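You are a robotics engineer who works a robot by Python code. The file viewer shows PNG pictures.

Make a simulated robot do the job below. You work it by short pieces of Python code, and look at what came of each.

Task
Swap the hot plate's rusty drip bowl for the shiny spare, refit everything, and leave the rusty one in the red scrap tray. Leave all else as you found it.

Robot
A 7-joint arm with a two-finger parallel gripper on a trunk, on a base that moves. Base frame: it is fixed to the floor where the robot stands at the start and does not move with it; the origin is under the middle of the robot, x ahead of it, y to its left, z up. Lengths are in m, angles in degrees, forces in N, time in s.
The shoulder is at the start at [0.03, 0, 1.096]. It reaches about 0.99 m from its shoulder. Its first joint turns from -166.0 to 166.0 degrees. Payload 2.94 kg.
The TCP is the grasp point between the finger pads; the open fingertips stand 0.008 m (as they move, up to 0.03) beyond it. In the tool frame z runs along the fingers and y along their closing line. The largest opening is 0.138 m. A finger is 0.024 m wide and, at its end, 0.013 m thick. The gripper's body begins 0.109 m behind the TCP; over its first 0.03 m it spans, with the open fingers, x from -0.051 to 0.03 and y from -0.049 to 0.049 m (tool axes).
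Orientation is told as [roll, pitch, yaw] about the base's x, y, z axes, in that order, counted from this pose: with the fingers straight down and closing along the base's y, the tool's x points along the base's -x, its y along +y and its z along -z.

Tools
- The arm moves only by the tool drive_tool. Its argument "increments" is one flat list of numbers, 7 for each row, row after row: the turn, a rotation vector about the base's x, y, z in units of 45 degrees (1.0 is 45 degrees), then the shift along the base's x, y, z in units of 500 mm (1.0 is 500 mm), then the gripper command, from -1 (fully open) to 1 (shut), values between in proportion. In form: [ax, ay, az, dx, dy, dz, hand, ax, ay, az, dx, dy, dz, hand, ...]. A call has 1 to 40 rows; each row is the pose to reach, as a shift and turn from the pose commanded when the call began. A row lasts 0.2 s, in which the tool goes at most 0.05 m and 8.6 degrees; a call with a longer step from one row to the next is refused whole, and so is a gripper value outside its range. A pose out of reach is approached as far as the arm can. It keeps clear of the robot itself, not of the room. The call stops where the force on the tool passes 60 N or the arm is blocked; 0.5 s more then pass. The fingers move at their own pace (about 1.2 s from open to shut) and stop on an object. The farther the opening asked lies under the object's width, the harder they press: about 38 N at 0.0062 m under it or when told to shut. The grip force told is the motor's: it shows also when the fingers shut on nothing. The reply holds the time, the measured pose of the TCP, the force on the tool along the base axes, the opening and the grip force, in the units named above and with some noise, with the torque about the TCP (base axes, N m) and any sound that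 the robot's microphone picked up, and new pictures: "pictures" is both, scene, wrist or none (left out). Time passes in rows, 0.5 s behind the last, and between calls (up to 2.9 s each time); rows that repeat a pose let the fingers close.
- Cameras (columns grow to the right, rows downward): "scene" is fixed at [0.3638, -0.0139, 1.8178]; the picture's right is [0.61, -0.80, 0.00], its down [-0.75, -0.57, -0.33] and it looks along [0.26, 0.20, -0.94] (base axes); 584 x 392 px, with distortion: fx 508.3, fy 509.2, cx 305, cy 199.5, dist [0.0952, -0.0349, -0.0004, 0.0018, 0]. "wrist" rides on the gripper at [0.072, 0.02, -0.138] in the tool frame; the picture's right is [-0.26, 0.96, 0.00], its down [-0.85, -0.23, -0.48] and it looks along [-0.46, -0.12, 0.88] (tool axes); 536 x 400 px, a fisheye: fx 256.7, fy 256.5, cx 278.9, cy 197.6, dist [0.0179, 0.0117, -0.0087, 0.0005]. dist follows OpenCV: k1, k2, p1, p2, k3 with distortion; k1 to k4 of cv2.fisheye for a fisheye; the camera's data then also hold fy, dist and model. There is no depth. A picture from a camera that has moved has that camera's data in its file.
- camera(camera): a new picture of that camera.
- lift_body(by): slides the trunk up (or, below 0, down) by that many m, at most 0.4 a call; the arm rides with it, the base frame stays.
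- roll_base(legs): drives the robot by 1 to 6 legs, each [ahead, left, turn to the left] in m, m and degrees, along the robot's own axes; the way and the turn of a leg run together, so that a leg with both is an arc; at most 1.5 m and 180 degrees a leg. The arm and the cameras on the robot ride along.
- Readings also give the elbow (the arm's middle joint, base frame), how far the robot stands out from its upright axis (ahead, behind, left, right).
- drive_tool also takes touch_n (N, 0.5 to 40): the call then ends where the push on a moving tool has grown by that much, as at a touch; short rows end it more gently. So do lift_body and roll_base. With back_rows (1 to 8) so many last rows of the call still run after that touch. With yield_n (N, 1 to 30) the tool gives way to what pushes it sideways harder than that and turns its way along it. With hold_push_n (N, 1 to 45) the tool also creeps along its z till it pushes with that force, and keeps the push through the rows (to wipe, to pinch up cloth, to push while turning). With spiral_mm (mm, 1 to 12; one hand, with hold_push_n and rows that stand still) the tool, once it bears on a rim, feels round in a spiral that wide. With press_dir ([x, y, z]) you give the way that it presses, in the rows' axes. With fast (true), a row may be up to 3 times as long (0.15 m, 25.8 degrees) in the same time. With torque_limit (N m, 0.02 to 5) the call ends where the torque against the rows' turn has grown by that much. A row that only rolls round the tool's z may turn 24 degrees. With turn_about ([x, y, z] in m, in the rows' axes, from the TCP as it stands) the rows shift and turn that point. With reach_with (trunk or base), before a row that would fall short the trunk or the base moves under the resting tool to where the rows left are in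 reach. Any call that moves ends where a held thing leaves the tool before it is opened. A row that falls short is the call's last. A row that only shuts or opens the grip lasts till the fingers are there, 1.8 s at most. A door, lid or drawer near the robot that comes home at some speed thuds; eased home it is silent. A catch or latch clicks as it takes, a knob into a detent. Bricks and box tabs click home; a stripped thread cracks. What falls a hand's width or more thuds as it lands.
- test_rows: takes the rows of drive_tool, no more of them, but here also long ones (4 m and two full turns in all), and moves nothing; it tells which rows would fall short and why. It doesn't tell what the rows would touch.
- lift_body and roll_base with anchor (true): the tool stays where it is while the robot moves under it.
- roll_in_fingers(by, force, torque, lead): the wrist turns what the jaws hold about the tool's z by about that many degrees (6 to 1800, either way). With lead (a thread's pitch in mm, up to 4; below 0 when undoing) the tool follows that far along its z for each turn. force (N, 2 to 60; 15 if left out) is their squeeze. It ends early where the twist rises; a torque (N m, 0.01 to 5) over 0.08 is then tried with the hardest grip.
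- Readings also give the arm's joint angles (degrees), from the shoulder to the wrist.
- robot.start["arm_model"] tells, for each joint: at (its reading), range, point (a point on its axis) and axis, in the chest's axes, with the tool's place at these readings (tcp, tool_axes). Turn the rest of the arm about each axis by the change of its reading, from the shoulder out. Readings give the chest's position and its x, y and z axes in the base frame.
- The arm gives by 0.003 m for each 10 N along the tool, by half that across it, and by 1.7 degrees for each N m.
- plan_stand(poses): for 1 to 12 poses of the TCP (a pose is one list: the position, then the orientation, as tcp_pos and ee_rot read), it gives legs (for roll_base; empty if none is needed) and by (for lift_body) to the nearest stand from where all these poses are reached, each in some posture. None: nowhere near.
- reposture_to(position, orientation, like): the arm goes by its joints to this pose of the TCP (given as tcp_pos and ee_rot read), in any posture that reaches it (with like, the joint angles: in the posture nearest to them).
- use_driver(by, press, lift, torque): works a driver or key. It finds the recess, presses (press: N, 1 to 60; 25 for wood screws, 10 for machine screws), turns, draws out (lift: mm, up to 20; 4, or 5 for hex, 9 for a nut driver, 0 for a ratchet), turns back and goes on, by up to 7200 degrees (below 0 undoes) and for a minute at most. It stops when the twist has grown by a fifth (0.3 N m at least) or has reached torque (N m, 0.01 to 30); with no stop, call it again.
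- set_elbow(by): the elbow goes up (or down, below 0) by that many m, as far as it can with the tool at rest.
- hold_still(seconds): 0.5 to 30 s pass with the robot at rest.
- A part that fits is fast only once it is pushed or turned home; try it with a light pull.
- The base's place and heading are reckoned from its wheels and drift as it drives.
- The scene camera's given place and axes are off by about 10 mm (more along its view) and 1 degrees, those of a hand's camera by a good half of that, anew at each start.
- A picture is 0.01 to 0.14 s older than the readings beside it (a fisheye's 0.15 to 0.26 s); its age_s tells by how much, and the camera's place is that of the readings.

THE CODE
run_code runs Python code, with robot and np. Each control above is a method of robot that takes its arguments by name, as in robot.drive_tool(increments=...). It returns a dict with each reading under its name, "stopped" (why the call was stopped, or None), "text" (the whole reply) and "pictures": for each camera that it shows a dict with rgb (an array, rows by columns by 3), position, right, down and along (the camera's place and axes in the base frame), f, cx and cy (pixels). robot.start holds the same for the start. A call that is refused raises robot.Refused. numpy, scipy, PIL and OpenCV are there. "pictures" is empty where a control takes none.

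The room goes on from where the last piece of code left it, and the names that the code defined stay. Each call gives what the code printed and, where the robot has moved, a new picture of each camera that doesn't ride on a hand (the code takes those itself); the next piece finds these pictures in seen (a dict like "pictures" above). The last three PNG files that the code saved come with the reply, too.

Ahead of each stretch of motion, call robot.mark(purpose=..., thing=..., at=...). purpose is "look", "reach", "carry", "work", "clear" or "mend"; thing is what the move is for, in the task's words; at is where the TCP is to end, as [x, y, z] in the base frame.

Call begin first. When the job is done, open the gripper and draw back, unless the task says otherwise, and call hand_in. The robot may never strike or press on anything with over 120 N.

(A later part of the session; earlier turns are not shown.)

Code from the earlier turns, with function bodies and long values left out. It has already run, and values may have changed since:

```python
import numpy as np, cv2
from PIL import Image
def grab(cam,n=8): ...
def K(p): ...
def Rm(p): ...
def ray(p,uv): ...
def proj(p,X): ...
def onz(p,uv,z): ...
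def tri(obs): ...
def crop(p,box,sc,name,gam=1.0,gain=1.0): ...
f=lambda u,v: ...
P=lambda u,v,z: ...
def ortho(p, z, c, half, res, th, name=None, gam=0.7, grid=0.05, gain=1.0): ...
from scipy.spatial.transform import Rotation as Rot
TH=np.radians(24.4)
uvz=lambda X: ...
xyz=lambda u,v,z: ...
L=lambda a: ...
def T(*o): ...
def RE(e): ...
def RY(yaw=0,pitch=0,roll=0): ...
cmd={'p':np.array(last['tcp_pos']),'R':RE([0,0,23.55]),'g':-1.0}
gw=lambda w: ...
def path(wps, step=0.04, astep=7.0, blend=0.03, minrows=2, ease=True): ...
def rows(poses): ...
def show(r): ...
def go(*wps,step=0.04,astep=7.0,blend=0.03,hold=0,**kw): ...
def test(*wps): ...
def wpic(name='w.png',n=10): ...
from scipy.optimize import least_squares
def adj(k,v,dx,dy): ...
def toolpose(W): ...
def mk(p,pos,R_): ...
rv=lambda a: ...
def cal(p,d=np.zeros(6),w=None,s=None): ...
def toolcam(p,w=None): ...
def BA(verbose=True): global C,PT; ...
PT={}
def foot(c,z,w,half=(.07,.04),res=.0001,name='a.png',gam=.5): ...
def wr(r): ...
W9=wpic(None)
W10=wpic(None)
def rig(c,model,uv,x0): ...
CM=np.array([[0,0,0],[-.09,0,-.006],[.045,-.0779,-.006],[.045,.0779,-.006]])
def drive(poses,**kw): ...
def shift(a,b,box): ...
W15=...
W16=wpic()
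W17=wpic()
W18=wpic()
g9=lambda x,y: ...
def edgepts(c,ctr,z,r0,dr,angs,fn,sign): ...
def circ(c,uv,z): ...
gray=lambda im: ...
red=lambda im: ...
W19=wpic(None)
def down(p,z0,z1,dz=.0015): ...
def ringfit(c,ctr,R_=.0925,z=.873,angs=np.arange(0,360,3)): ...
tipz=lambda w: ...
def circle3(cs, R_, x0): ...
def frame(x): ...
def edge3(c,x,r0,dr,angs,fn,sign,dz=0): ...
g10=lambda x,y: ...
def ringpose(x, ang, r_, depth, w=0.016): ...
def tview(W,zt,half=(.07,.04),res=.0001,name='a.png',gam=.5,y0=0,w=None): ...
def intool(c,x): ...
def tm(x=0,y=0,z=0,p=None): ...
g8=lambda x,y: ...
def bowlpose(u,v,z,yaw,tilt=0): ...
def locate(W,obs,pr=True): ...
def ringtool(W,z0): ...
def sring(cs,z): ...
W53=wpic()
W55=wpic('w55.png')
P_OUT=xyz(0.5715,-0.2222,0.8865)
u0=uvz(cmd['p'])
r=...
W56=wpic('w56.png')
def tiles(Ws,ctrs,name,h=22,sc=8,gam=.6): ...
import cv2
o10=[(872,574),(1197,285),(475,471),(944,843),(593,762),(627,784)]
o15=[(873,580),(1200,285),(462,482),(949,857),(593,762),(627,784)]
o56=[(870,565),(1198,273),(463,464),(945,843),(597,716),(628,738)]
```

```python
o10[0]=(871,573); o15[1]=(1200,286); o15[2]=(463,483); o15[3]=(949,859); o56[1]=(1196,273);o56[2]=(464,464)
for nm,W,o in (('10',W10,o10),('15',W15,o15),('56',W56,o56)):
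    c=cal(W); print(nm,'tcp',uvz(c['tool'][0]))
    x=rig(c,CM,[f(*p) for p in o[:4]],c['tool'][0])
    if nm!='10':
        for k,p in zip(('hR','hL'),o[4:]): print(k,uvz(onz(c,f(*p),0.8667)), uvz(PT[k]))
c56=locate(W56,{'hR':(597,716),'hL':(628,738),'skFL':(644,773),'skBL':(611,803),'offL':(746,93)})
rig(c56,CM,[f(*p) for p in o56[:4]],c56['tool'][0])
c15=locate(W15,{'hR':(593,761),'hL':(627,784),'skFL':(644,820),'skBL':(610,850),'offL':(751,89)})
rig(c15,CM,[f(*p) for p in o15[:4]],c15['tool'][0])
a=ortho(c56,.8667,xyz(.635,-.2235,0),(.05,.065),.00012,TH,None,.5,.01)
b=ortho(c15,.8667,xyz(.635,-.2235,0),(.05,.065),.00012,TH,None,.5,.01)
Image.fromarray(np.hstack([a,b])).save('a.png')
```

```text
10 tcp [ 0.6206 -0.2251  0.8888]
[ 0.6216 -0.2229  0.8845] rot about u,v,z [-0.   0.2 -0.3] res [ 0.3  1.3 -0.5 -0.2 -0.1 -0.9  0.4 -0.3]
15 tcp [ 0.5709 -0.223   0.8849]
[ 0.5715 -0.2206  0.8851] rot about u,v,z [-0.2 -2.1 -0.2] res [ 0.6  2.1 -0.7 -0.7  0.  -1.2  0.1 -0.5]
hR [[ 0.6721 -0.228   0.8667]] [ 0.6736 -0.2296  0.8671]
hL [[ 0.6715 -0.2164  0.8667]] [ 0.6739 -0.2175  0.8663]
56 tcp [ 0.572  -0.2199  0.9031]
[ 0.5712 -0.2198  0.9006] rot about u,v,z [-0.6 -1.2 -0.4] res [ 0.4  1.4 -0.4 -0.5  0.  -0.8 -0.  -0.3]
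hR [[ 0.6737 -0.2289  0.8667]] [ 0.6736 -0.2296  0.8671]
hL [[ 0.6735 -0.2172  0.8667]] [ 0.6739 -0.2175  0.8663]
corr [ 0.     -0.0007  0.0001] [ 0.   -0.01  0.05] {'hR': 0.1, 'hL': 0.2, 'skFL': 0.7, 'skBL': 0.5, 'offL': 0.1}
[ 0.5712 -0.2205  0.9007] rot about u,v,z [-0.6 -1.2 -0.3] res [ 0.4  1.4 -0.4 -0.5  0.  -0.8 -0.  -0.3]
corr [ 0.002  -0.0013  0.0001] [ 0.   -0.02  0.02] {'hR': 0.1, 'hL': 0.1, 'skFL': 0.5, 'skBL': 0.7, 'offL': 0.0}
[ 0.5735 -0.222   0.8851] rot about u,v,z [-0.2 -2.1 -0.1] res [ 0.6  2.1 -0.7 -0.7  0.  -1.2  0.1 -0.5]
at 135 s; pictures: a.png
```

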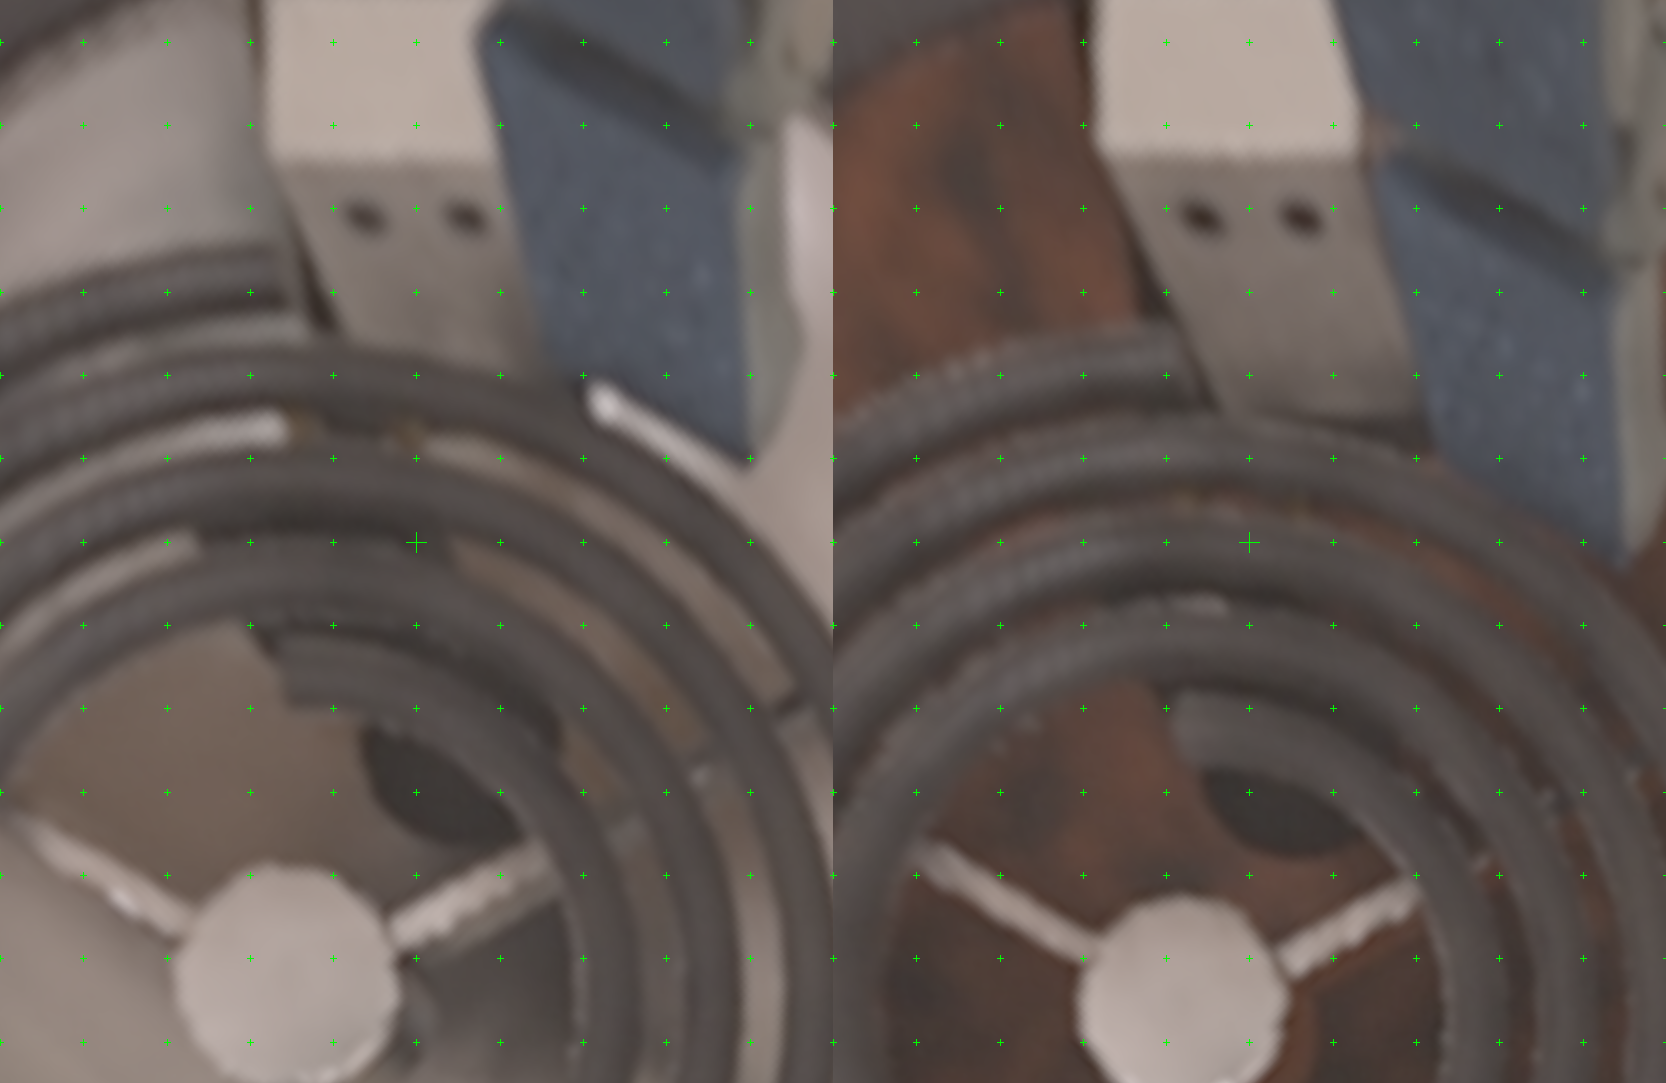

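```python
c10=cal(W10)
print('hub10',uvz(onz(c10,f(*o10[0]),.8845)),'hub56',uvz(onz(c56,f(*o56[0]),.9007)),'hub15',uvz(onz(c15,f(*o15[0]),.8851)))
for (X,Y) in ((300,428),(405,435)):
    P=xyz(.635-(Y-541.5)*.00012,-.2235-(X-416.5)*.00012,.8667)
    px=proj(c56,P[None])[0]
    print(px*3+1,[uvz(onz(c56,px,z)) for z in (.882,.884,.886)])
a=ortho(c56,.884,xyz(.62,-.2235,0),(.035,.035),.00008,TH,None,.5,.01,gain=1.5)
Image.fromarray(a).save('a.png')
# spokes in plan: home picture against now
a=ortho(c56,.9007-.0055,xyz(.5712,-.2205,0),(.1,.1),.00025,TH,None,.6,.02)
b=ortho(c10,.8845-.0055,xyz(.6216,-.2229,0),(.1,.1),.00025,TH,None,.6,.02)
Image.fromarray(np.hstack([a,b])).save('b.png')
```

```text
hub10 [[ 0.6211 -0.2238  0.8845]] hub56 [[ 0.5707 -0.2214  0.9007]] hub15 [[ 0.5727 -0.2233  0.8851]]
[699.87671645 709.05879493] [array([[ 0.6378, -0.2152,  0.882 ]]), array([[ 0.6363, -0.216 ,  0.884 ]]), array([[ 0.6349, -0.2167,  0.886 ]])]
[667.8908255  681.63253215] [array([[ 0.637 , -0.2267,  0.882 ]]), array([[ 0.6356, -0.2273,  0.884 ]]), array([[ 0.6342, -0.2279,  0.886 ]])]
at 135 s; pictures: a.png, b.png
```

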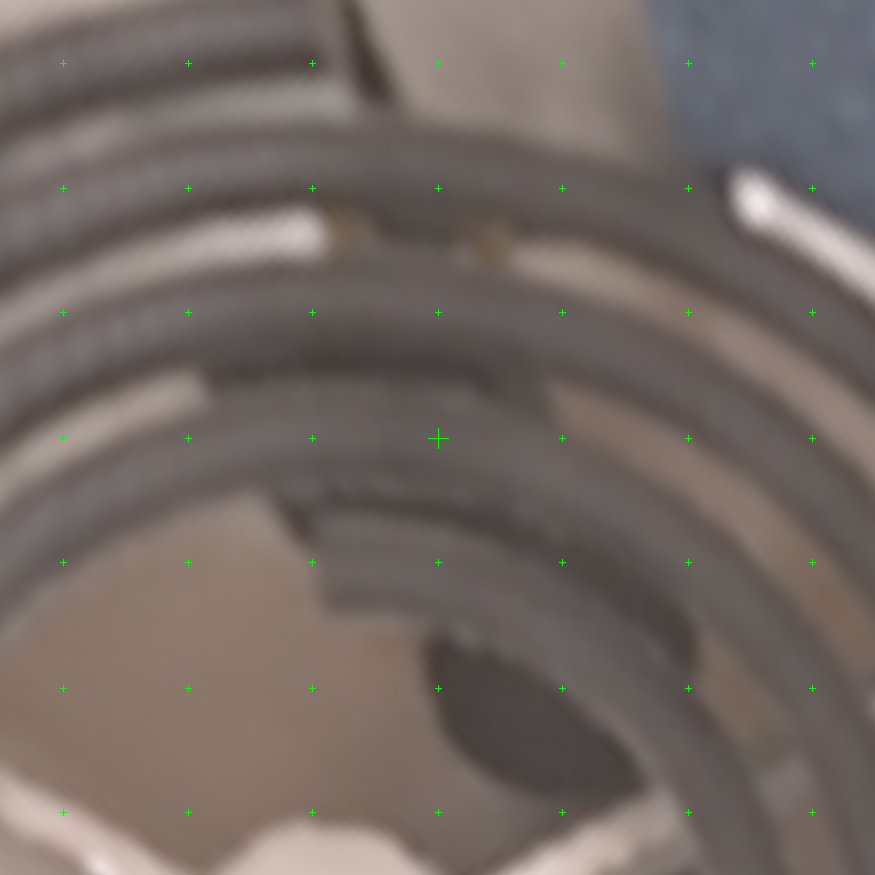

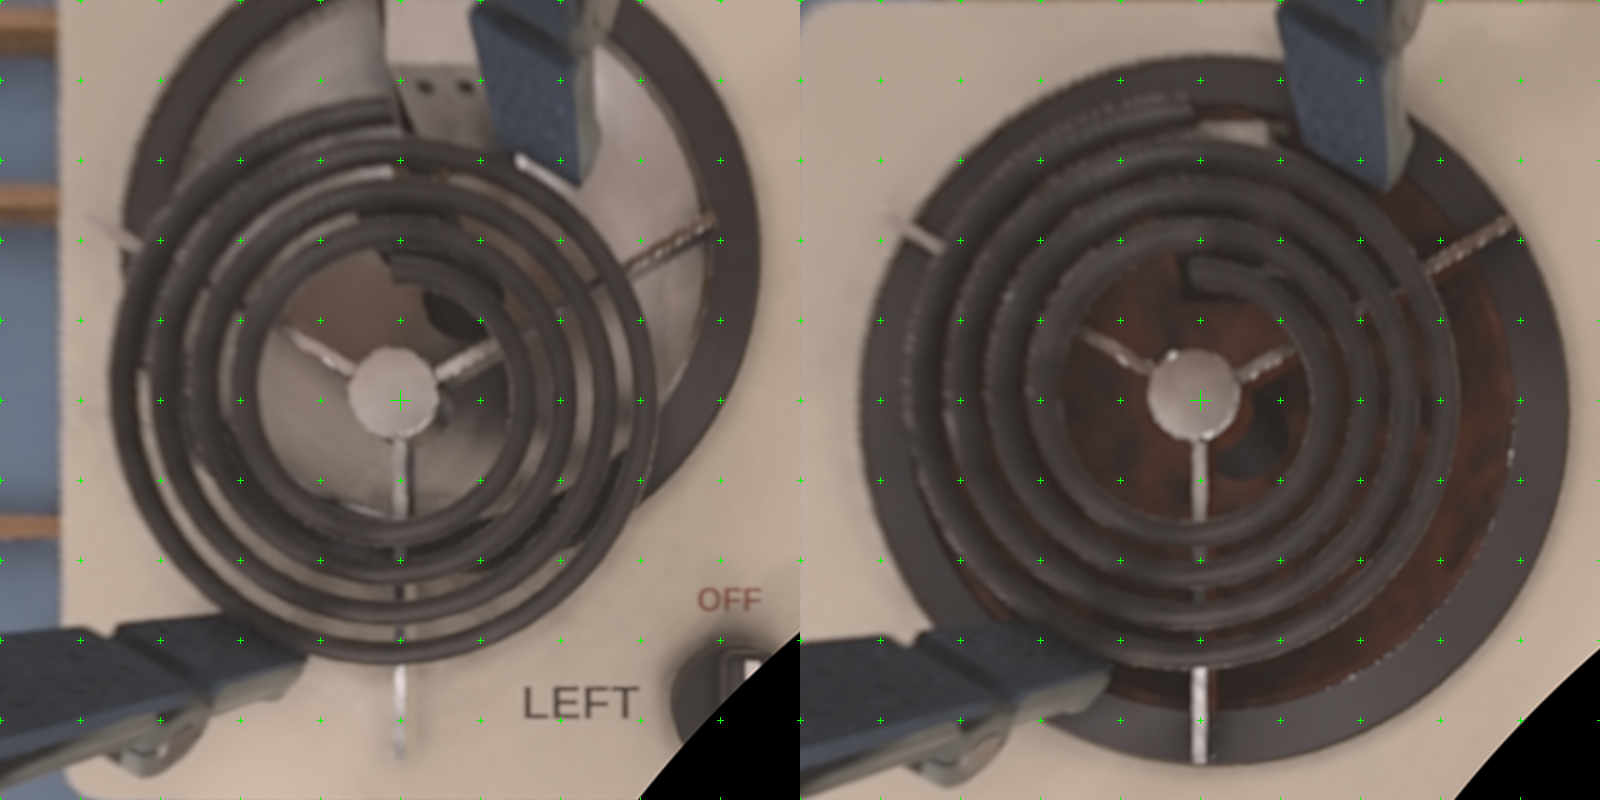

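```python
from scipy.ndimage import map_coordinates, gaussian_filter
def gray(W): return gaussian_filter(np.log(W['rgb'].astype(float).mean(2)+8),.6)
# spiral model: starts at the back (inner), runs clockwise seen from above for 4 turns
def spiral(t,r0,r1): 
    r=r0+(r1-r0)*t/(8*np.pi); return np.stack([r*np.cos(t),-r*np.sin(t),0*t],-1)
def fitsp(W,c,x0,shape=None,name=None):
    G=gray(W); t=np.linspace(.2,8*np.pi-.2,700)
    x=np.r_[x0,0,0,0,.0305,.0705,.0035] if shape is None else np.r_[x0,0,0,0,shape]
    cpos=np.array(c['position'])
    def edges(x):
        R=RY(0)*Rot.from_rotvec(x[3:6])
        P=x[:3]+R.apply(spiral(t,x[6],x[7])); T=R.apply(spiral(t+1e-3,x[6],x[7])-spiral(t-1e-3,x[6],x[7]))
        N=np.cross(T,P-cpos); N/=np.linalg.norm(N,axis=1)[:,None]
        m=proj(c,P); a=proj(c,P+x[8]*N); b=proj(c,P-x[8]*N)
        return np.r_[a,b],np.r_[m,m]
    for it,rng in enumerate((3,2.5,2,1.5,1.5)):
        e,m=edges(x); n=(e-m)/np.linalg.norm(e-m,axis=1)[:,None]
        s=np.linspace(-rng,rng,41); Q=e[:,None]+s[None,:,None]*n[:,None]
        prof=map_coordinates(np.exp(G),[Q[...,1],Q[...,0]],order=3); d=np.gradient(prof,s,axis=1); k=d.argmax(1)
        ok=(k>1)&(k<39)&(d.max(1)>7); tgt=Q[np.arange(len(k)),k]
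        def res(y):
            yy=y if shape is None else np.r_[y,shape]
            return ((edges(yy)[0]-tgt)*n).sum(1)[ok]
        sol=least_squares(res,x if shape is None else x[:6],loss='soft_l1',f_scale=.2,x_scale=.001)
        x=sol.x if shape is None else np.r_[sol.x,shape]
    print(uvz(x[:3]),np.degrees(x[3:6]).round(2),x[6:].round(4),ok.sum(),np.median(np.abs(sol.fun)).round(2),'rel tcp',uvz(x[:3]-c['tool'][0]))
    if name:
        im=np.array(Image.fromarray(np.clip(255*(W['rgb']/255.)**.6,0,255).astype(np.uint8)).resize((536*4,400*4),Image.BICUBIC))
        for p,o in zip(edges(x)[0],ok): cv2.circle(im,(int(p[0]*4+1.5),int(p[1]*4+1.5)),1,(0,255,0) if o else (255,0,0),-1)
        Image.fromarray(im[280:1150,700:1650]).save(name)
    return x
xa=fitsp(W55,cal(W55),cal(W55)['tool'][0]+xyz(-.0012,-.0008,-.0025),name='a.png')
sh=xa[6:]
for nm,W in (('9',W9),('10',W10),('15',W15),('16',W16),('55',W55),('56',W56)):
    c=cal(W); print(nm,end=' '); fitsp(W,c,onz(c,f(*{'9':(871,573),'10':o10[0],'15':o15[0],'16':o15[0],'55':o56[0],'56':o56[0]}[nm]),c['tool'][0][2]-.0025)[0],sh,name='b.png' if nm=='56' else None)
```

```text
[0.5964 0.0873 0.6117] [ 0.02 -2.53  6.41] [0.0748 0.1737 0.0074] 214 0.15 rel tcp [ 0.0669  0.0807 -0.2222]
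9 [ 0.6193 -0.2242  0.8863] [-0.53  0.35  3.06] [0.0748 0.1737 0.0074] 76 0.42 rel tcp [-0.0013  0.0009 -0.0021]
10 [ 0.6211 -0.2247  0.8859] [1.05 0.65 7.18] [0.0748 0.1737 0.0074] 76 0.38 rel tcp [ 0.0005  0.0005 -0.003 ]
15 [ 0.5712 -0.2221  0.8862] [-0.39  0.16 -2.15] [0.0748 0.1737 0.0074] 54 0.58 rel tcp [0.0002 0.0009 0.0013]
16 [ 0.5705 -0.222   0.9253] [-0.42 -0.02 -5.21] [0.0748 0.1737 0.0074] 75 0.51 rel tcp [-0.0004  0.0025 -0.0001]
55 [0.5247 0.0045 0.8381] [-1.2   0.56 -2.13] [0.0748 0.1737 0.0074] 35 0.34 rel tcp [-0.0048 -0.0021  0.0041]
56 [ 0.5703 -0.2237  0.9025] [  0.07  -0.53 -13.36] [0.0748 0.1737 0.0074] 83 0.51 rel tcp [-0.0017 -0.0038 -0.0006]
at 135 s; pictures: a.png, b.png
```

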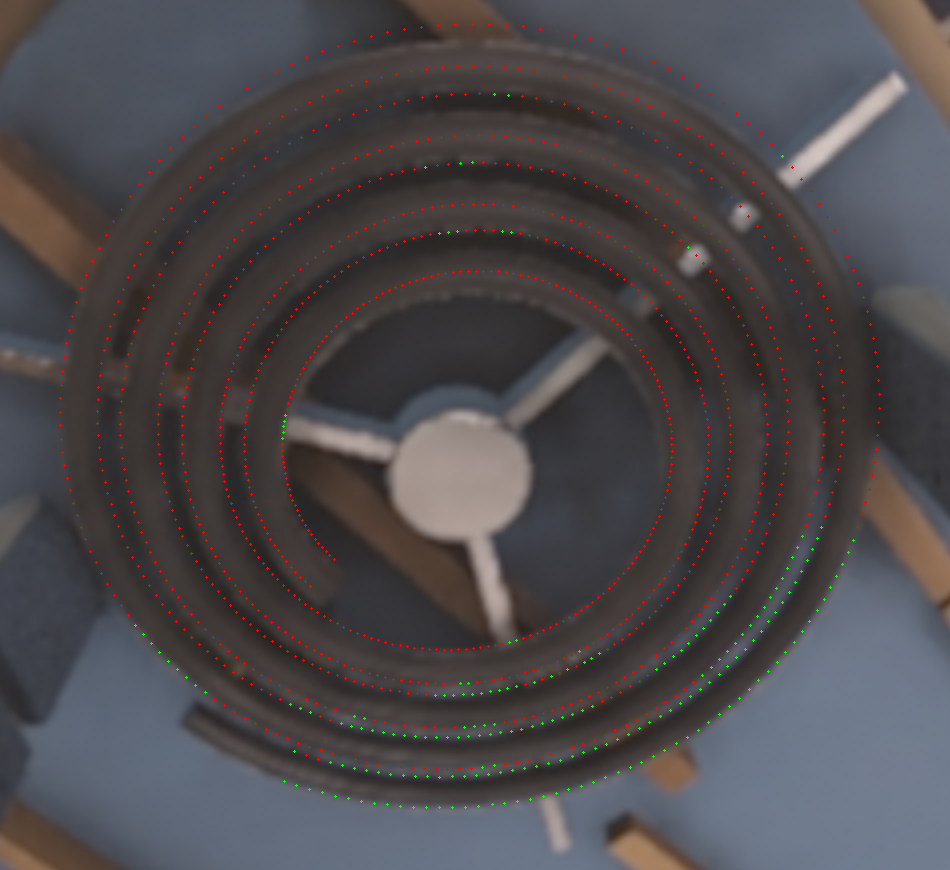

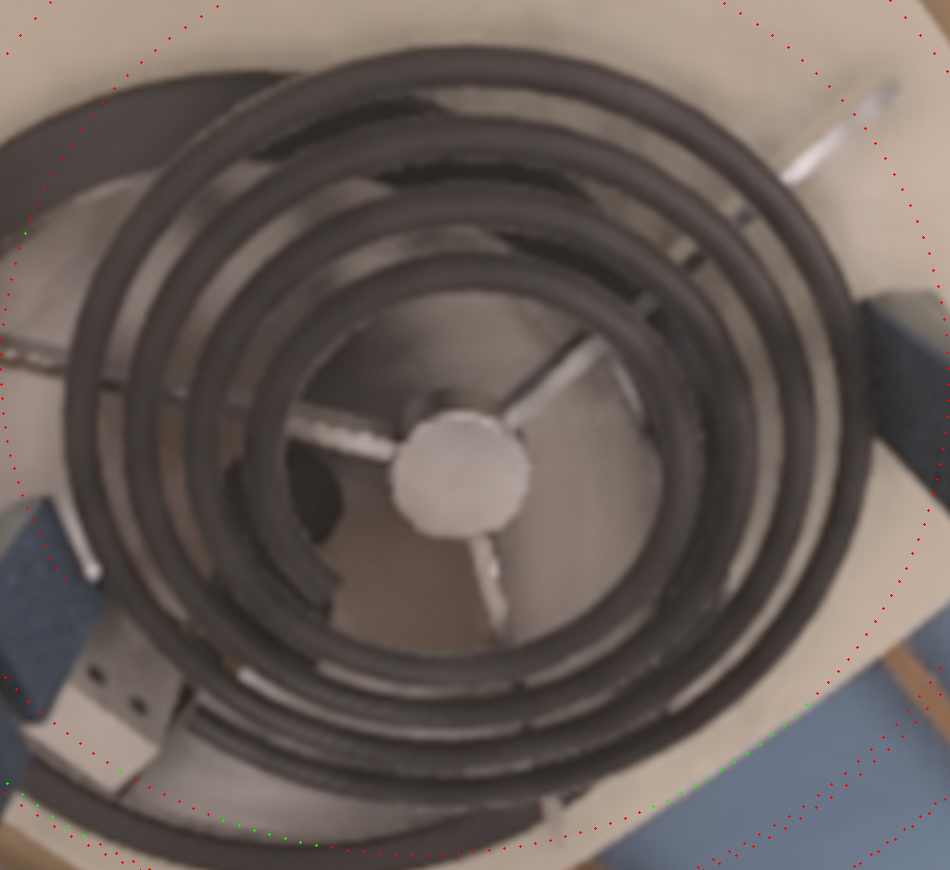

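```python
def fitsp(W,c,x0,shape,free=False,name=None,rot0=(0,0,0)):
    G=gray(W); t=np.linspace(.2,8*np.pi-.2,800)
    x=np.r_[x0,rot0,shape]; cpos=np.array(c['position'])
    def edges(x):
        R=RY(0)*Rot.from_rotvec(x[3:6])
        P=x[:3]+R.apply(spiral(t,x[6],x[7])); T=R.apply(spiral(t+1e-3,x[6],x[7])-spiral(t-1e-3,x[6],x[7]))
        N=np.cross(T,P-cpos); N/=np.linalg.norm(N,axis=1)[:,None]
        m=proj(c,P); a=proj(c,P+x[8]*N); b=proj(c,P-x[8]*N)
        return np.r_[a,b],np.r_[m,m]
    idx=[0,1,2,3,4]+([6,8] if free else [])
    for it,rng in enumerate((3,3,2.5,2,1.5,1.5,1.2)):
        e,m=edges(x); n=(e-m)/np.linalg.norm(e-m,axis=1)[:,None]
        s=np.linspace(-rng,rng,41); Q=e[:,None]+s[None,:,None]*n[:,None]
        prof=map_coordinates(np.exp(G),[Q[...,1],Q[...,0]],order=3); d=np.gradient(prof,s,axis=1); k=d.argmax(1)
        ok=(k>1)&(k<39)&(d.max(1)>3); tgt=Q[np.arange(len(k)),k]
        def full(y):
            z=x.copy(); z[idx]=y; return z
        sol=least_squares(lambda y:((edges(full(y))[0]-tgt)*n).sum(1)[ok],x[idx],loss='soft_l1',f_scale=.2,x_scale=.001)
        x=full(sol.x)
    print(uvz(x[:3]),np.degrees(x[3:6]).round(2),x[6:].round(4),ok.sum(),np.median(np.abs(sol.fun)).round(2),'rel tcp',uvz(x[:3]-c['tool'][0]))
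    if name:
        im=np.array(Image.fromarray(np.clip(255*(W['rgb']/255.)**.6,0,255).astype(np.uint8)).resize((536*4,400*4),Image.BICUBIC))
        for p,o in zip(edges(x)[0],ok): cv2.circle(im,(int(p[0]*4+1.5),int(p[1]*4+1.5)),1,(0,255,0) if o else (255,0,0),-1)
        Image.fromarray(im[280:1150,700:1650]).save(name)
    return x
xa=fitsp(W56,c56,xyz(.5707,-.2214,.9002),[.030,.070,.003],True,name='a.png')
sh=xa[6:]
for nm,W in (('10',W10),('15',W15),('16',W16),('17',W17),('18',W18),('19',W19),('53',W53),('55',W55),('56',W56)):
    c=cal(W); print(nm,end=' '); fitsp(W,c,onz(c,f(*{'10':o10[0],'55':o56[0],'56':o56[0],'53':o56[0]}.get(nm,o15[0])),c['tool'][0][2]-{'10':.0045,'55':.003,'56':.003,'53':.003}.get(nm,.001))[0],sh,name='b.png' if nm=='55' else None)
```

```text
[ 0.5695 -0.2193  0.8976] [-2.88 -2.79  0.  ] [0.0312 0.07   0.0028] 787 0.34 rel tcp [-0.0025  0.0012 -0.0056]
10 [ 0.6195 -0.225   0.8857] [-3.62 -0.35  0.  ] [0.0312 0.07   0.0028] 381 0.4 rel tcp [-0.0011  0.0002 -0.0031]
15 [ 0.57   -0.2227  0.8856] [-3.87 -0.29  0.  ] [0.0312 0.07   0.0028] 503 0.47 rel tcp [-0.0009  0.0003  0.0007]
16 [ 0.5711 -0.2235  0.9191] [ 2.95 -2.03  0.  ] [0.0312 0.07   0.0028] 525 0.33 rel tcp [ 0.0002  0.001  -0.0063]
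17 [0.5289 0.0069 0.8502] [ 2.04 -1.19  0.  ] [0.0312 0.07   0.0028] 862 0.25 rel tcp [ 0.0019  0.0027 -0.0073]
18 [0.5284 0.0058 0.8273] [ 1.37 -1.35  0.  ] [0.0312 0.07   0.0028] 537 0.2 rel tcp [ 0.0007  0.0013 -0.0052]
19 [0.5282 0.0059 0.8272] [ 1.43 -1.6   0.  ] [0.0312 0.07   0.0028] 533 0.23 rel tcp [ 0.0005  0.0014 -0.0055]
53 [0.5259 0.0027 0.8473] [-0.87 -9.62  0.  ] [0.0312 0.07   0.0028] 344 0.45 rel tcp [-0.0027 -0.0002 -0.0063]
55 [0.5285 0.0061 0.8267] [ 1.15 -2.03  0.  ] [0.0312 0.07   0.0028] 486 0.23 rel tcp [-0.0011 -0.0006 -0.0072]
56 [ 0.5695 -0.2187  0.8976] [-2.88 -2.75  0.  ] [0.0312 0.07   0.0028] 786 0.33 rel tcp [-0.0025  0.0012 -0.0055]
at 135 s; pictures: a.png, b.png
```

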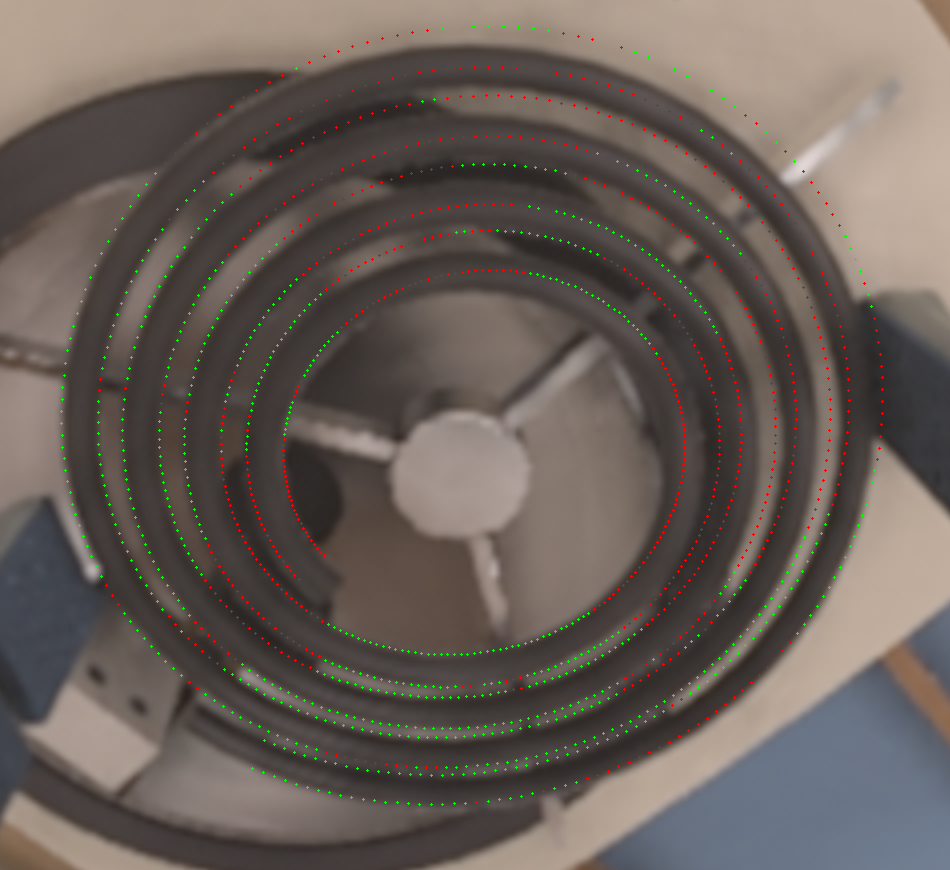

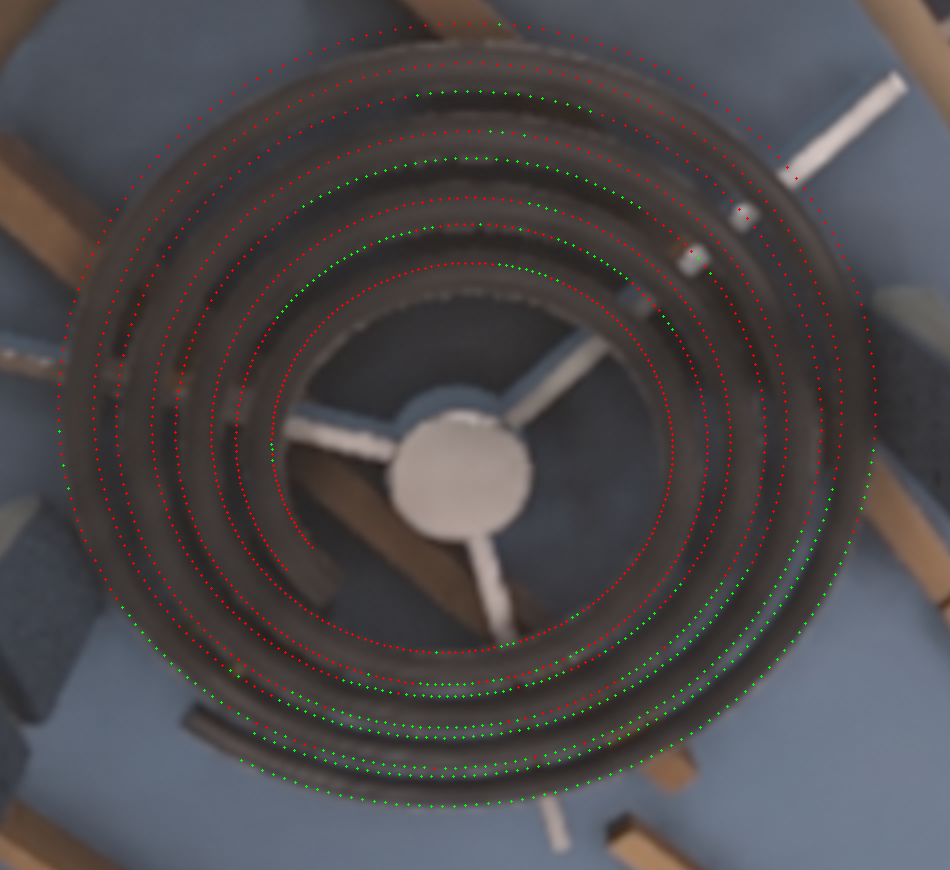

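```python
for r0,r1,z in ((.027,.068,.9007),(.028,.068,.9015),(.026,.068,.9015)):
    xa=fitsp(W56,c56,xyz(.5707,-.2210,z),[r0,r1,.003],True,name='a.png')
sh=xa[6:]
off=xa[:3]-onz(c56,f(*o56[0]),xa[2])[0]; dz=xa[2]-c56['tool'][0][2]
for nm,W in (('9',W9),('10',W10),('15',W15),('16',W16),('17',W17),('18',W18),('19',W19),('55',W55),('56',W56)):
    c=cal(W); print(nm,end=' '); fitsp(W,c,off+onz(c,f(*{'9':o10[0],'10':o10[0],'55':o56[0],'56':o56[0]}.get(nm,o15[0])),c['tool'][0][2]+dz+{'9':-.0015,'10':-.0015,'55':.001,'56':0}.get(nm,.002))[0],sh,name='b.png' if nm=='55' else None)
```

```text
[ 0.5716 -0.2208  0.8998] [-0.1  -0.03  0.  ] [0.0291 0.068  0.0029] 1139 0.17 rel tcp [-0.0003 -0.0003 -0.0033]
[ 0.5716 -0.2208  0.8998] [-0.1  -0.03  0.  ] [0.0291 0.068  0.0029] 1139 0.17 rel tcp [-0.0003 -0.0003 -0.0033]
[ 0.5716 -0.2208  0.8998] [-0.1  -0.03  0.  ] [0.0291 0.068  0.0029] 1139 0.17 rel tcp [-0.0003 -0.0003 -0.0033]
9 [ 0.6243 -0.2221  0.8746] [ 4.85 -0.41  0.  ] [0.0291 0.068  0.0029] 448 0.33 rel tcp [ 0.0037  0.003  -0.0139]
10 [ 0.6245 -0.2224  0.8768] [4.39 0.37 0.  ] [0.0291 0.068  0.0029] 444 0.27 rel tcp [ 0.0039  0.0027 -0.0121]
15 [ 0.5718 -0.2209  0.8826] [-0.09  0.33  0.  ] [0.0291 0.068  0.0029] 448 0.4 rel tcp [ 0.0009  0.0021 -0.0022]
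16 [ 0.5719 -0.2227  0.9237] [0.17 0.22 0.  ] [0.0291 0.068  0.0029] 751 0.19 rel tcp [ 0.0009  0.0018 -0.0017]
17 [0.5279 0.0061 0.8558] [-0.03 -0.1   0.  ] [0.0291 0.068  0.0029] 1230 0.18 rel tcp [ 0.0009  0.0019 -0.0017]
18 [0.5285 0.0064 0.8301] [ 0.57 -0.58  0.  ] [0.0291 0.068  0.0029] 556 0.24 rel tcp [ 0.0009  0.0019 -0.0024]
19 [0.5285 0.0064 0.83  ] [ 0.66 -0.62  0.  ] [0.0291 0.068  0.0029] 552 0.25 rel tcp [ 0.0008  0.002  -0.0026]
55 [0.5291 0.0063 0.8298] [ 0.58 -0.45  0.  ] [0.0291 0.068  0.0029] 514 0.24 rel tcp [-0.0004 -0.0003 -0.0041]
56 [ 0.5716 -0.2202  0.8997] [-0.1  -0.02  0.  ] [0.0291 0.068  0.0029] 1140 0.17 rel tcp [-0.0003 -0.0003 -0.0033]
at 135 s; pictures: a.png, b.png
```

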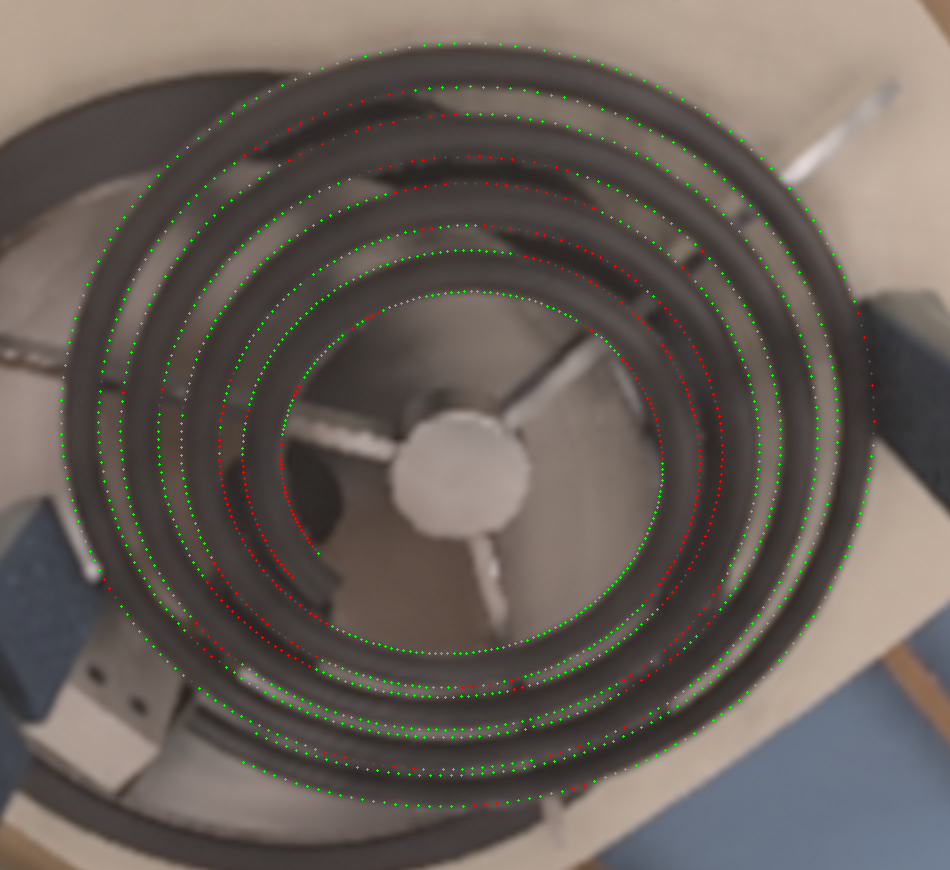

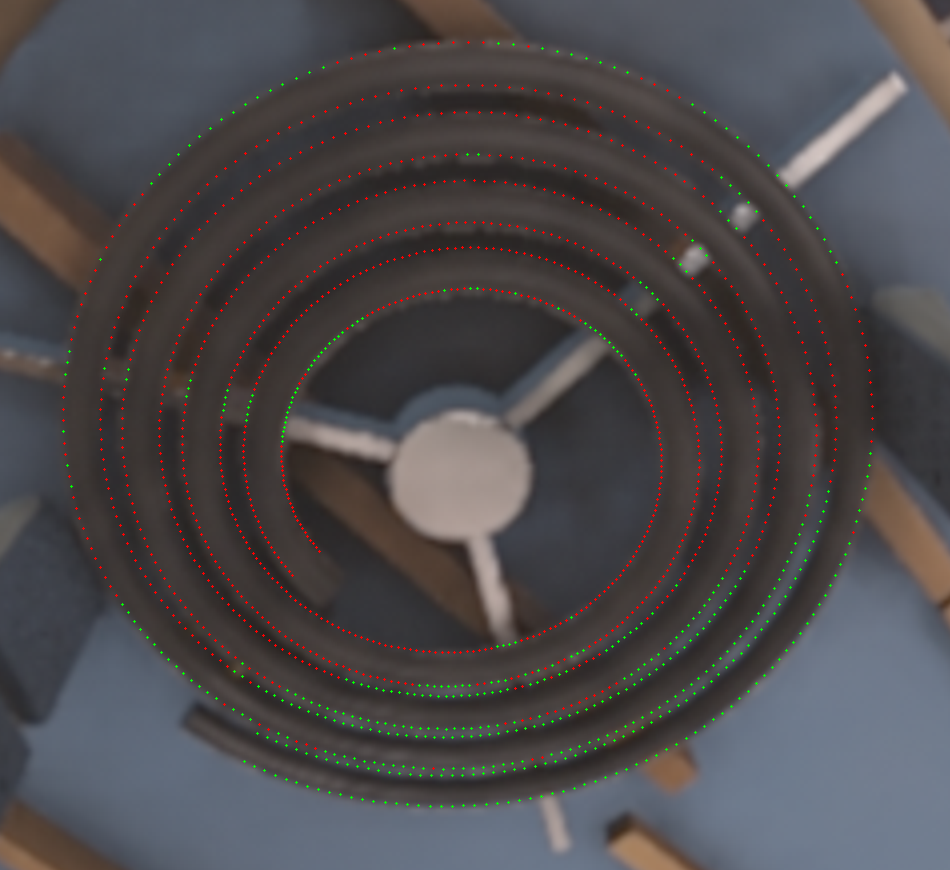

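```python
r=go((xyz(0.5725,-0.2242,0.8872),None,None),step=0.004,touch_n=4)
print(r['text'][:400])
W57=wpic('w57.png')
c=cal(W57)
pr={k:tuple((proj(c,PT[k][None])[0]*3+1).round(0)) for k in ('hR','hL','skFL','skBL','offL')}; print(pr)
tiles([W57],[list(pr.values())],'t.png',h=16,sc=8)
```

```text
t 136.6 uvz [ 0.5718 -0.2244  0.8871] rot [ 0.   0.1 59.9] F [ 0.3  0.5 -2.4] T [ 0.03  0.03 -0.03] w 0.136 gf 37.6 stop None
   > joints allow a turn about the tool's z of: [310.0, -110.0]
time_s: 136.6
tcp_pos: [0.6134, 0.0318, 0.8871]
ee_rot: [0.0, 0.1, 84.3]
wrist_force: [0.1, 0.6, -2.4]
wrist_torque: [0.01, 0.04, -0.03]
width: 0.136
grasp_force: 37.6
joint angles: [37.9, 39.0, -0.4, 90.4, 0.2, 50.6, -99.0]
elbow: [0.3306, 0.1069, 1.3534]
joints allow a turn about the tool's z of: [310.0, -110.0]
trunk travel left (down, up): [-0.316, 0.137]
robot x, y, heading: [0.0586, 0.1592, 
{'hR': (np.float64(589.0), np.float64(758.0)), 'hL': (np.float64(623.0), np.float64(781.0)), 'skFL': (np.float64(641.0), np.float64(816.0)), 'skBL': (np.float64(604.0), np.float64(849.0)), 'offL': (np.float64(747.0), np.float64(83.0))}
at 137 s; pictures: scene, w57.png, t.png
```

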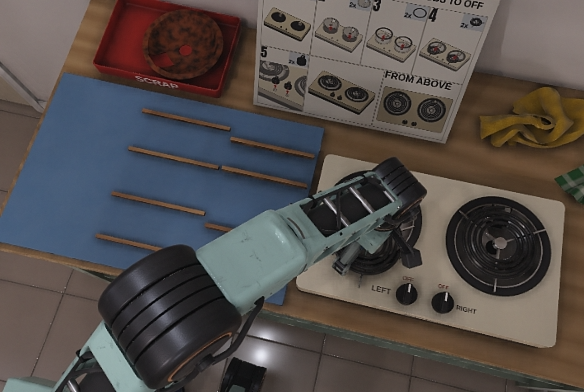

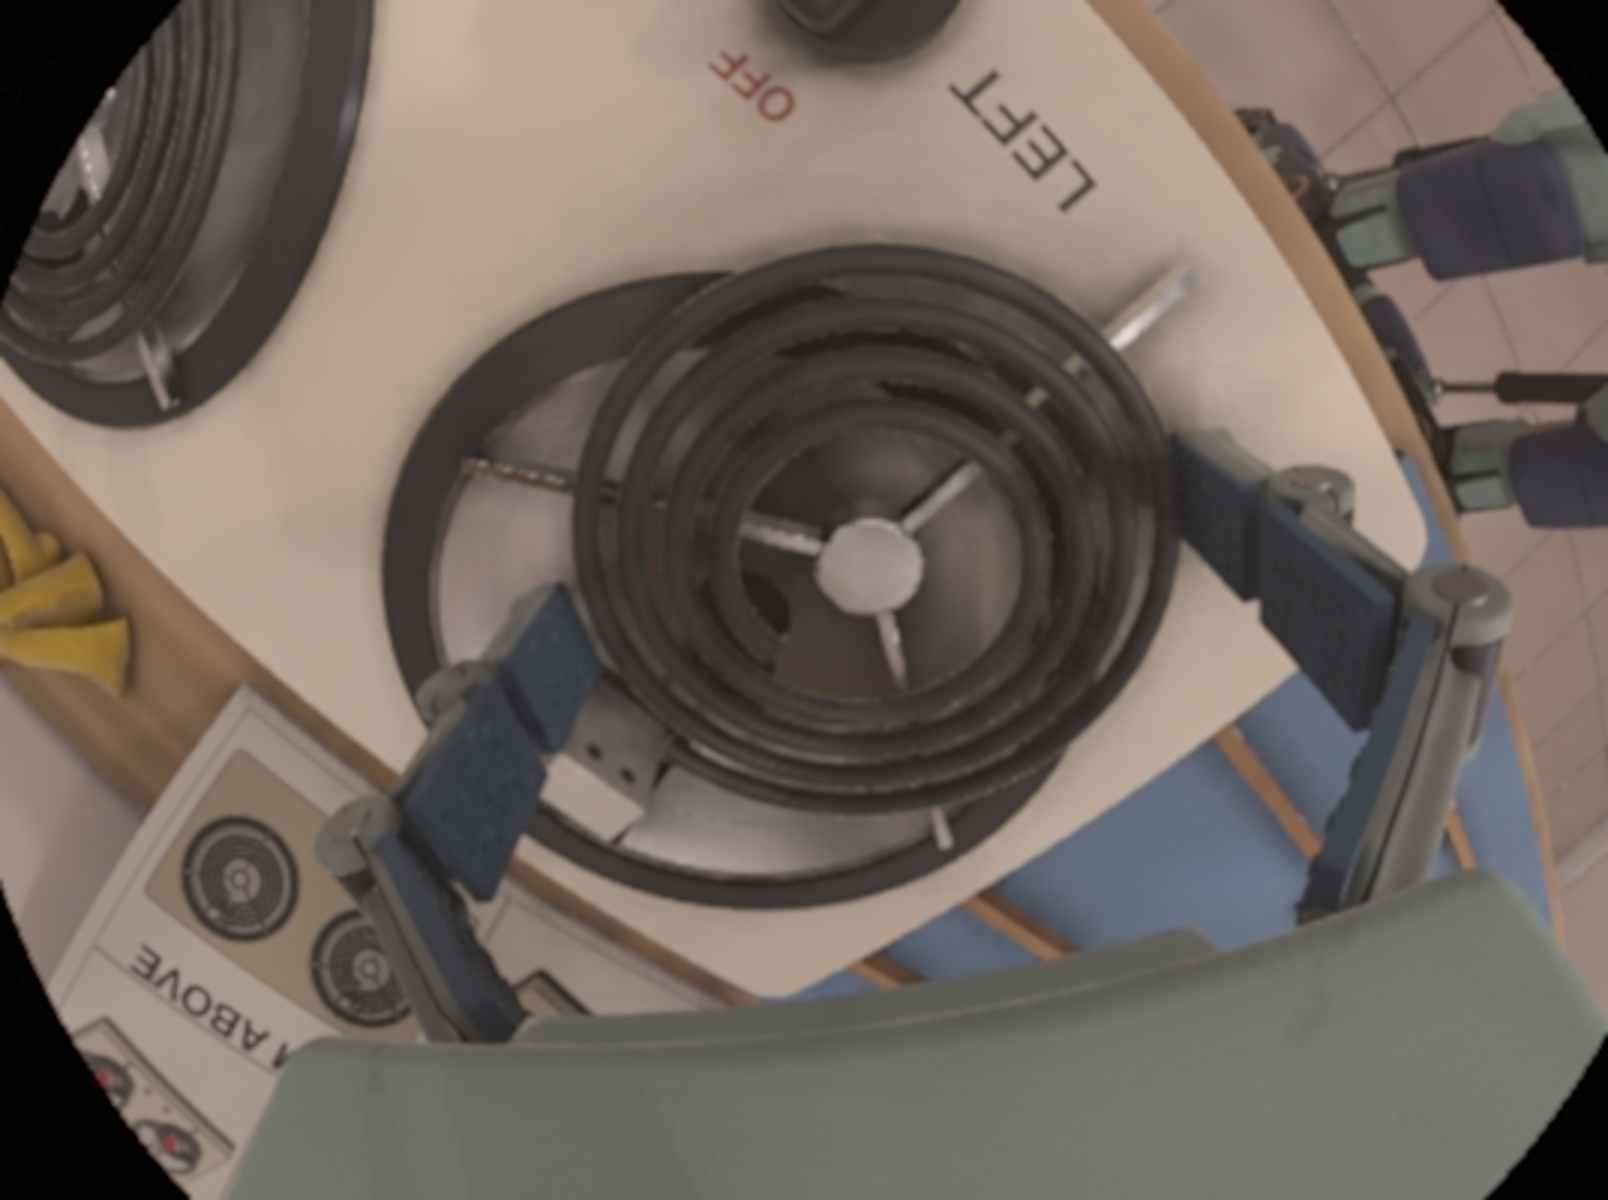

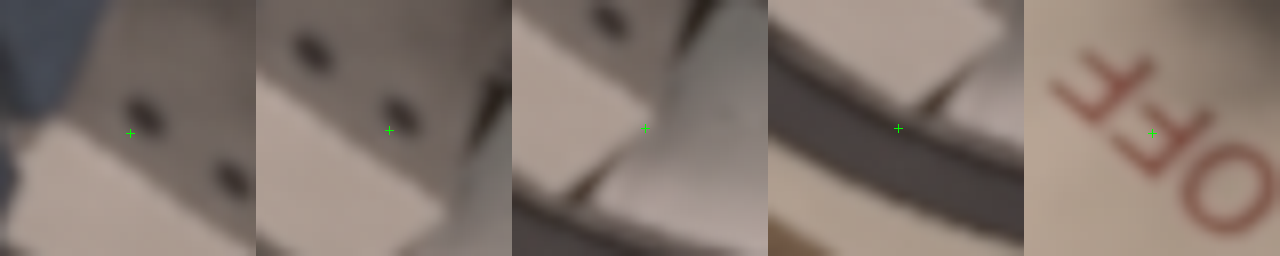

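```python
c57=locate(W57,{'hR':(594,752),'hL':(627,775),'skFL':(645,811),'skBL':(610,843),'offL':(753,86)})
x57=fitsp(W57,c57,c57['tool'][0]+xyz(-.0003,-.0003,-.0033),sh)
print('hub',uvz(onz(c57,f(*o56[0]),x57[2]+.0009)))
print('W15 coil centre',uvz(c15['tool'][0]+xyz(.0009,.0019,-.0017)))
a=ortho(c57,.8672,xyz(.645,-.2235,0),(.035,.045),.0001,TH,None,.5,.01,gain=1.5)
b=ortho(c15,.8667,xyz(.645,-.2235,0),(.035,.045),.0001,TH,None,.5,.01,gain=1.5)
Image.fromarray(np.hstack([a,b])).save('a.png')
```

```text
corr [ 0.0004 -0.0008  0.0027] [-0.   -0.01  0.02] {'hR': 0.2, 'hL': 0.2, 'skFL': 0.3, 'skBL': 0.5, 'offL': 0.0}
[ 0.5733 -0.2238  0.8843] [-0.26 -0.    0.  ] [0.0291 0.068  0.0029] 850 0.23 rel tcp [-0.0003 -0.0003 -0.0034]
hub [[ 0.5724 -0.2243  0.8852]]
W15 coil centre [ 0.5738 -0.2224  0.8833]
at 137 s; pictures: a.png
```

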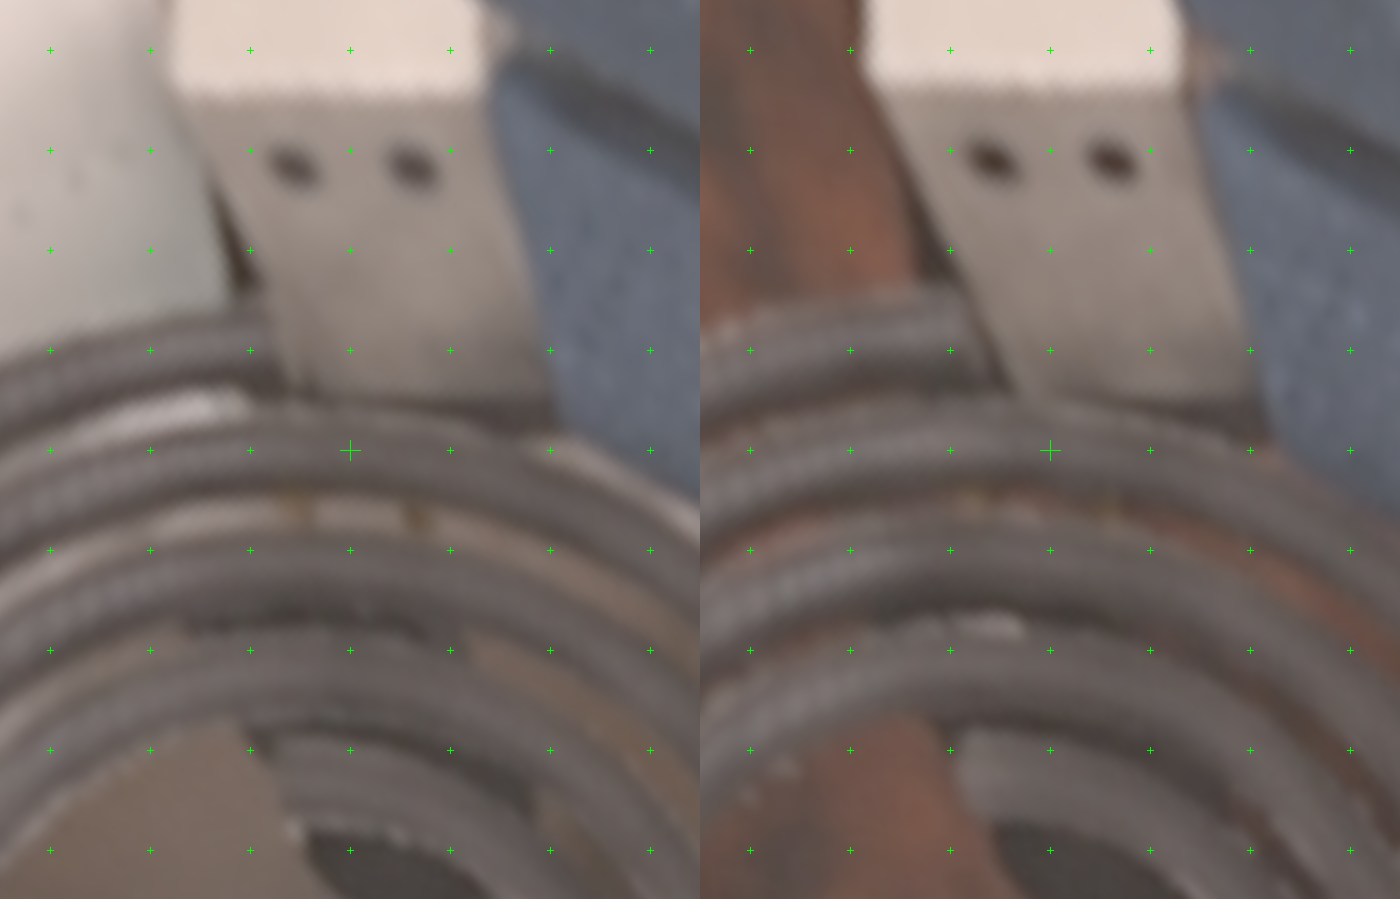

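```python
P_IN=xyz(0.6228,-0.2240,0.8864)
robot.mark(purpose="work",thing="left heating coil (plug it into its socket)",at=[float(x) for x in P_IN])
us=np.r_[np.arange(0.5755,0.6121,0.004),np.arange(0.614,0.6229,0.0022)]
r=drive([(xyz(u,-0.2240,np.interp(u,[.5725,.592,.6228],[.8872,.8866,.8864])),cmd['R'],cmd['g']) for u in us],touch_n=12)
print(r['text'])
W58=wpic('w58.png')
```

```text
t 139.5 uvz [ 0.6067 -0.2265  0.8862] rot [-0.   0.3 59.9] F [-3.1 -2.1  0.2] T [-0.11  0.05 -0.02] w 0.136 gf 37.9 stop stopped in row 12: the force on the tool changed by as much as was asked; the commanded pose now lies on the row's line, as far along as the tool got
   > joints allow a turn about the tool's z of: [310.0, -110.0]
   > stopped in row 12: the force on the tool changed by as much as was asked; the commanded pose now lies on the row's line, as far along as the tool got
time_s: 139.5
tcp_pos: [0.6461, 0.0444, 0.8862]
ee_rot: [0.0, 0.3, 84.3]
wrist_force: [-2.0, -3.2, 0.2]
wrist_torque: [-0.12, 0.0, -0.02]
width: 0.136
grasp_force: 37.9
joint angles: [34.8, 42.9, -1.8, 83.2, 1.0, 53.8, -97.4]
elbow: [0.3477, 0.1187, 1.337]
joints allow a turn about the tool's z of: [310.0, -110.0]
trunk travel left (down, up): [-0.316, 0.137]
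robot x, y, heading: [0.0587, 0.1592, 23.4]
stands out: [0.576, 0.283, 0.283, 0.414]
chest position: [0.0592, 0.1579, 1.0957]
chest axes: [[0.9164, 0.4002, 0.0003], [-0.4002, 0.9164, 0.0002], [-0.0002, -0.0003, 1.0]]
stopped in row 12: the force on the tool changed by as much as was asked; the commanded pose now lies on the row's line, as far along as the tool got
at 140 s; pictures: scene, w58.png
```

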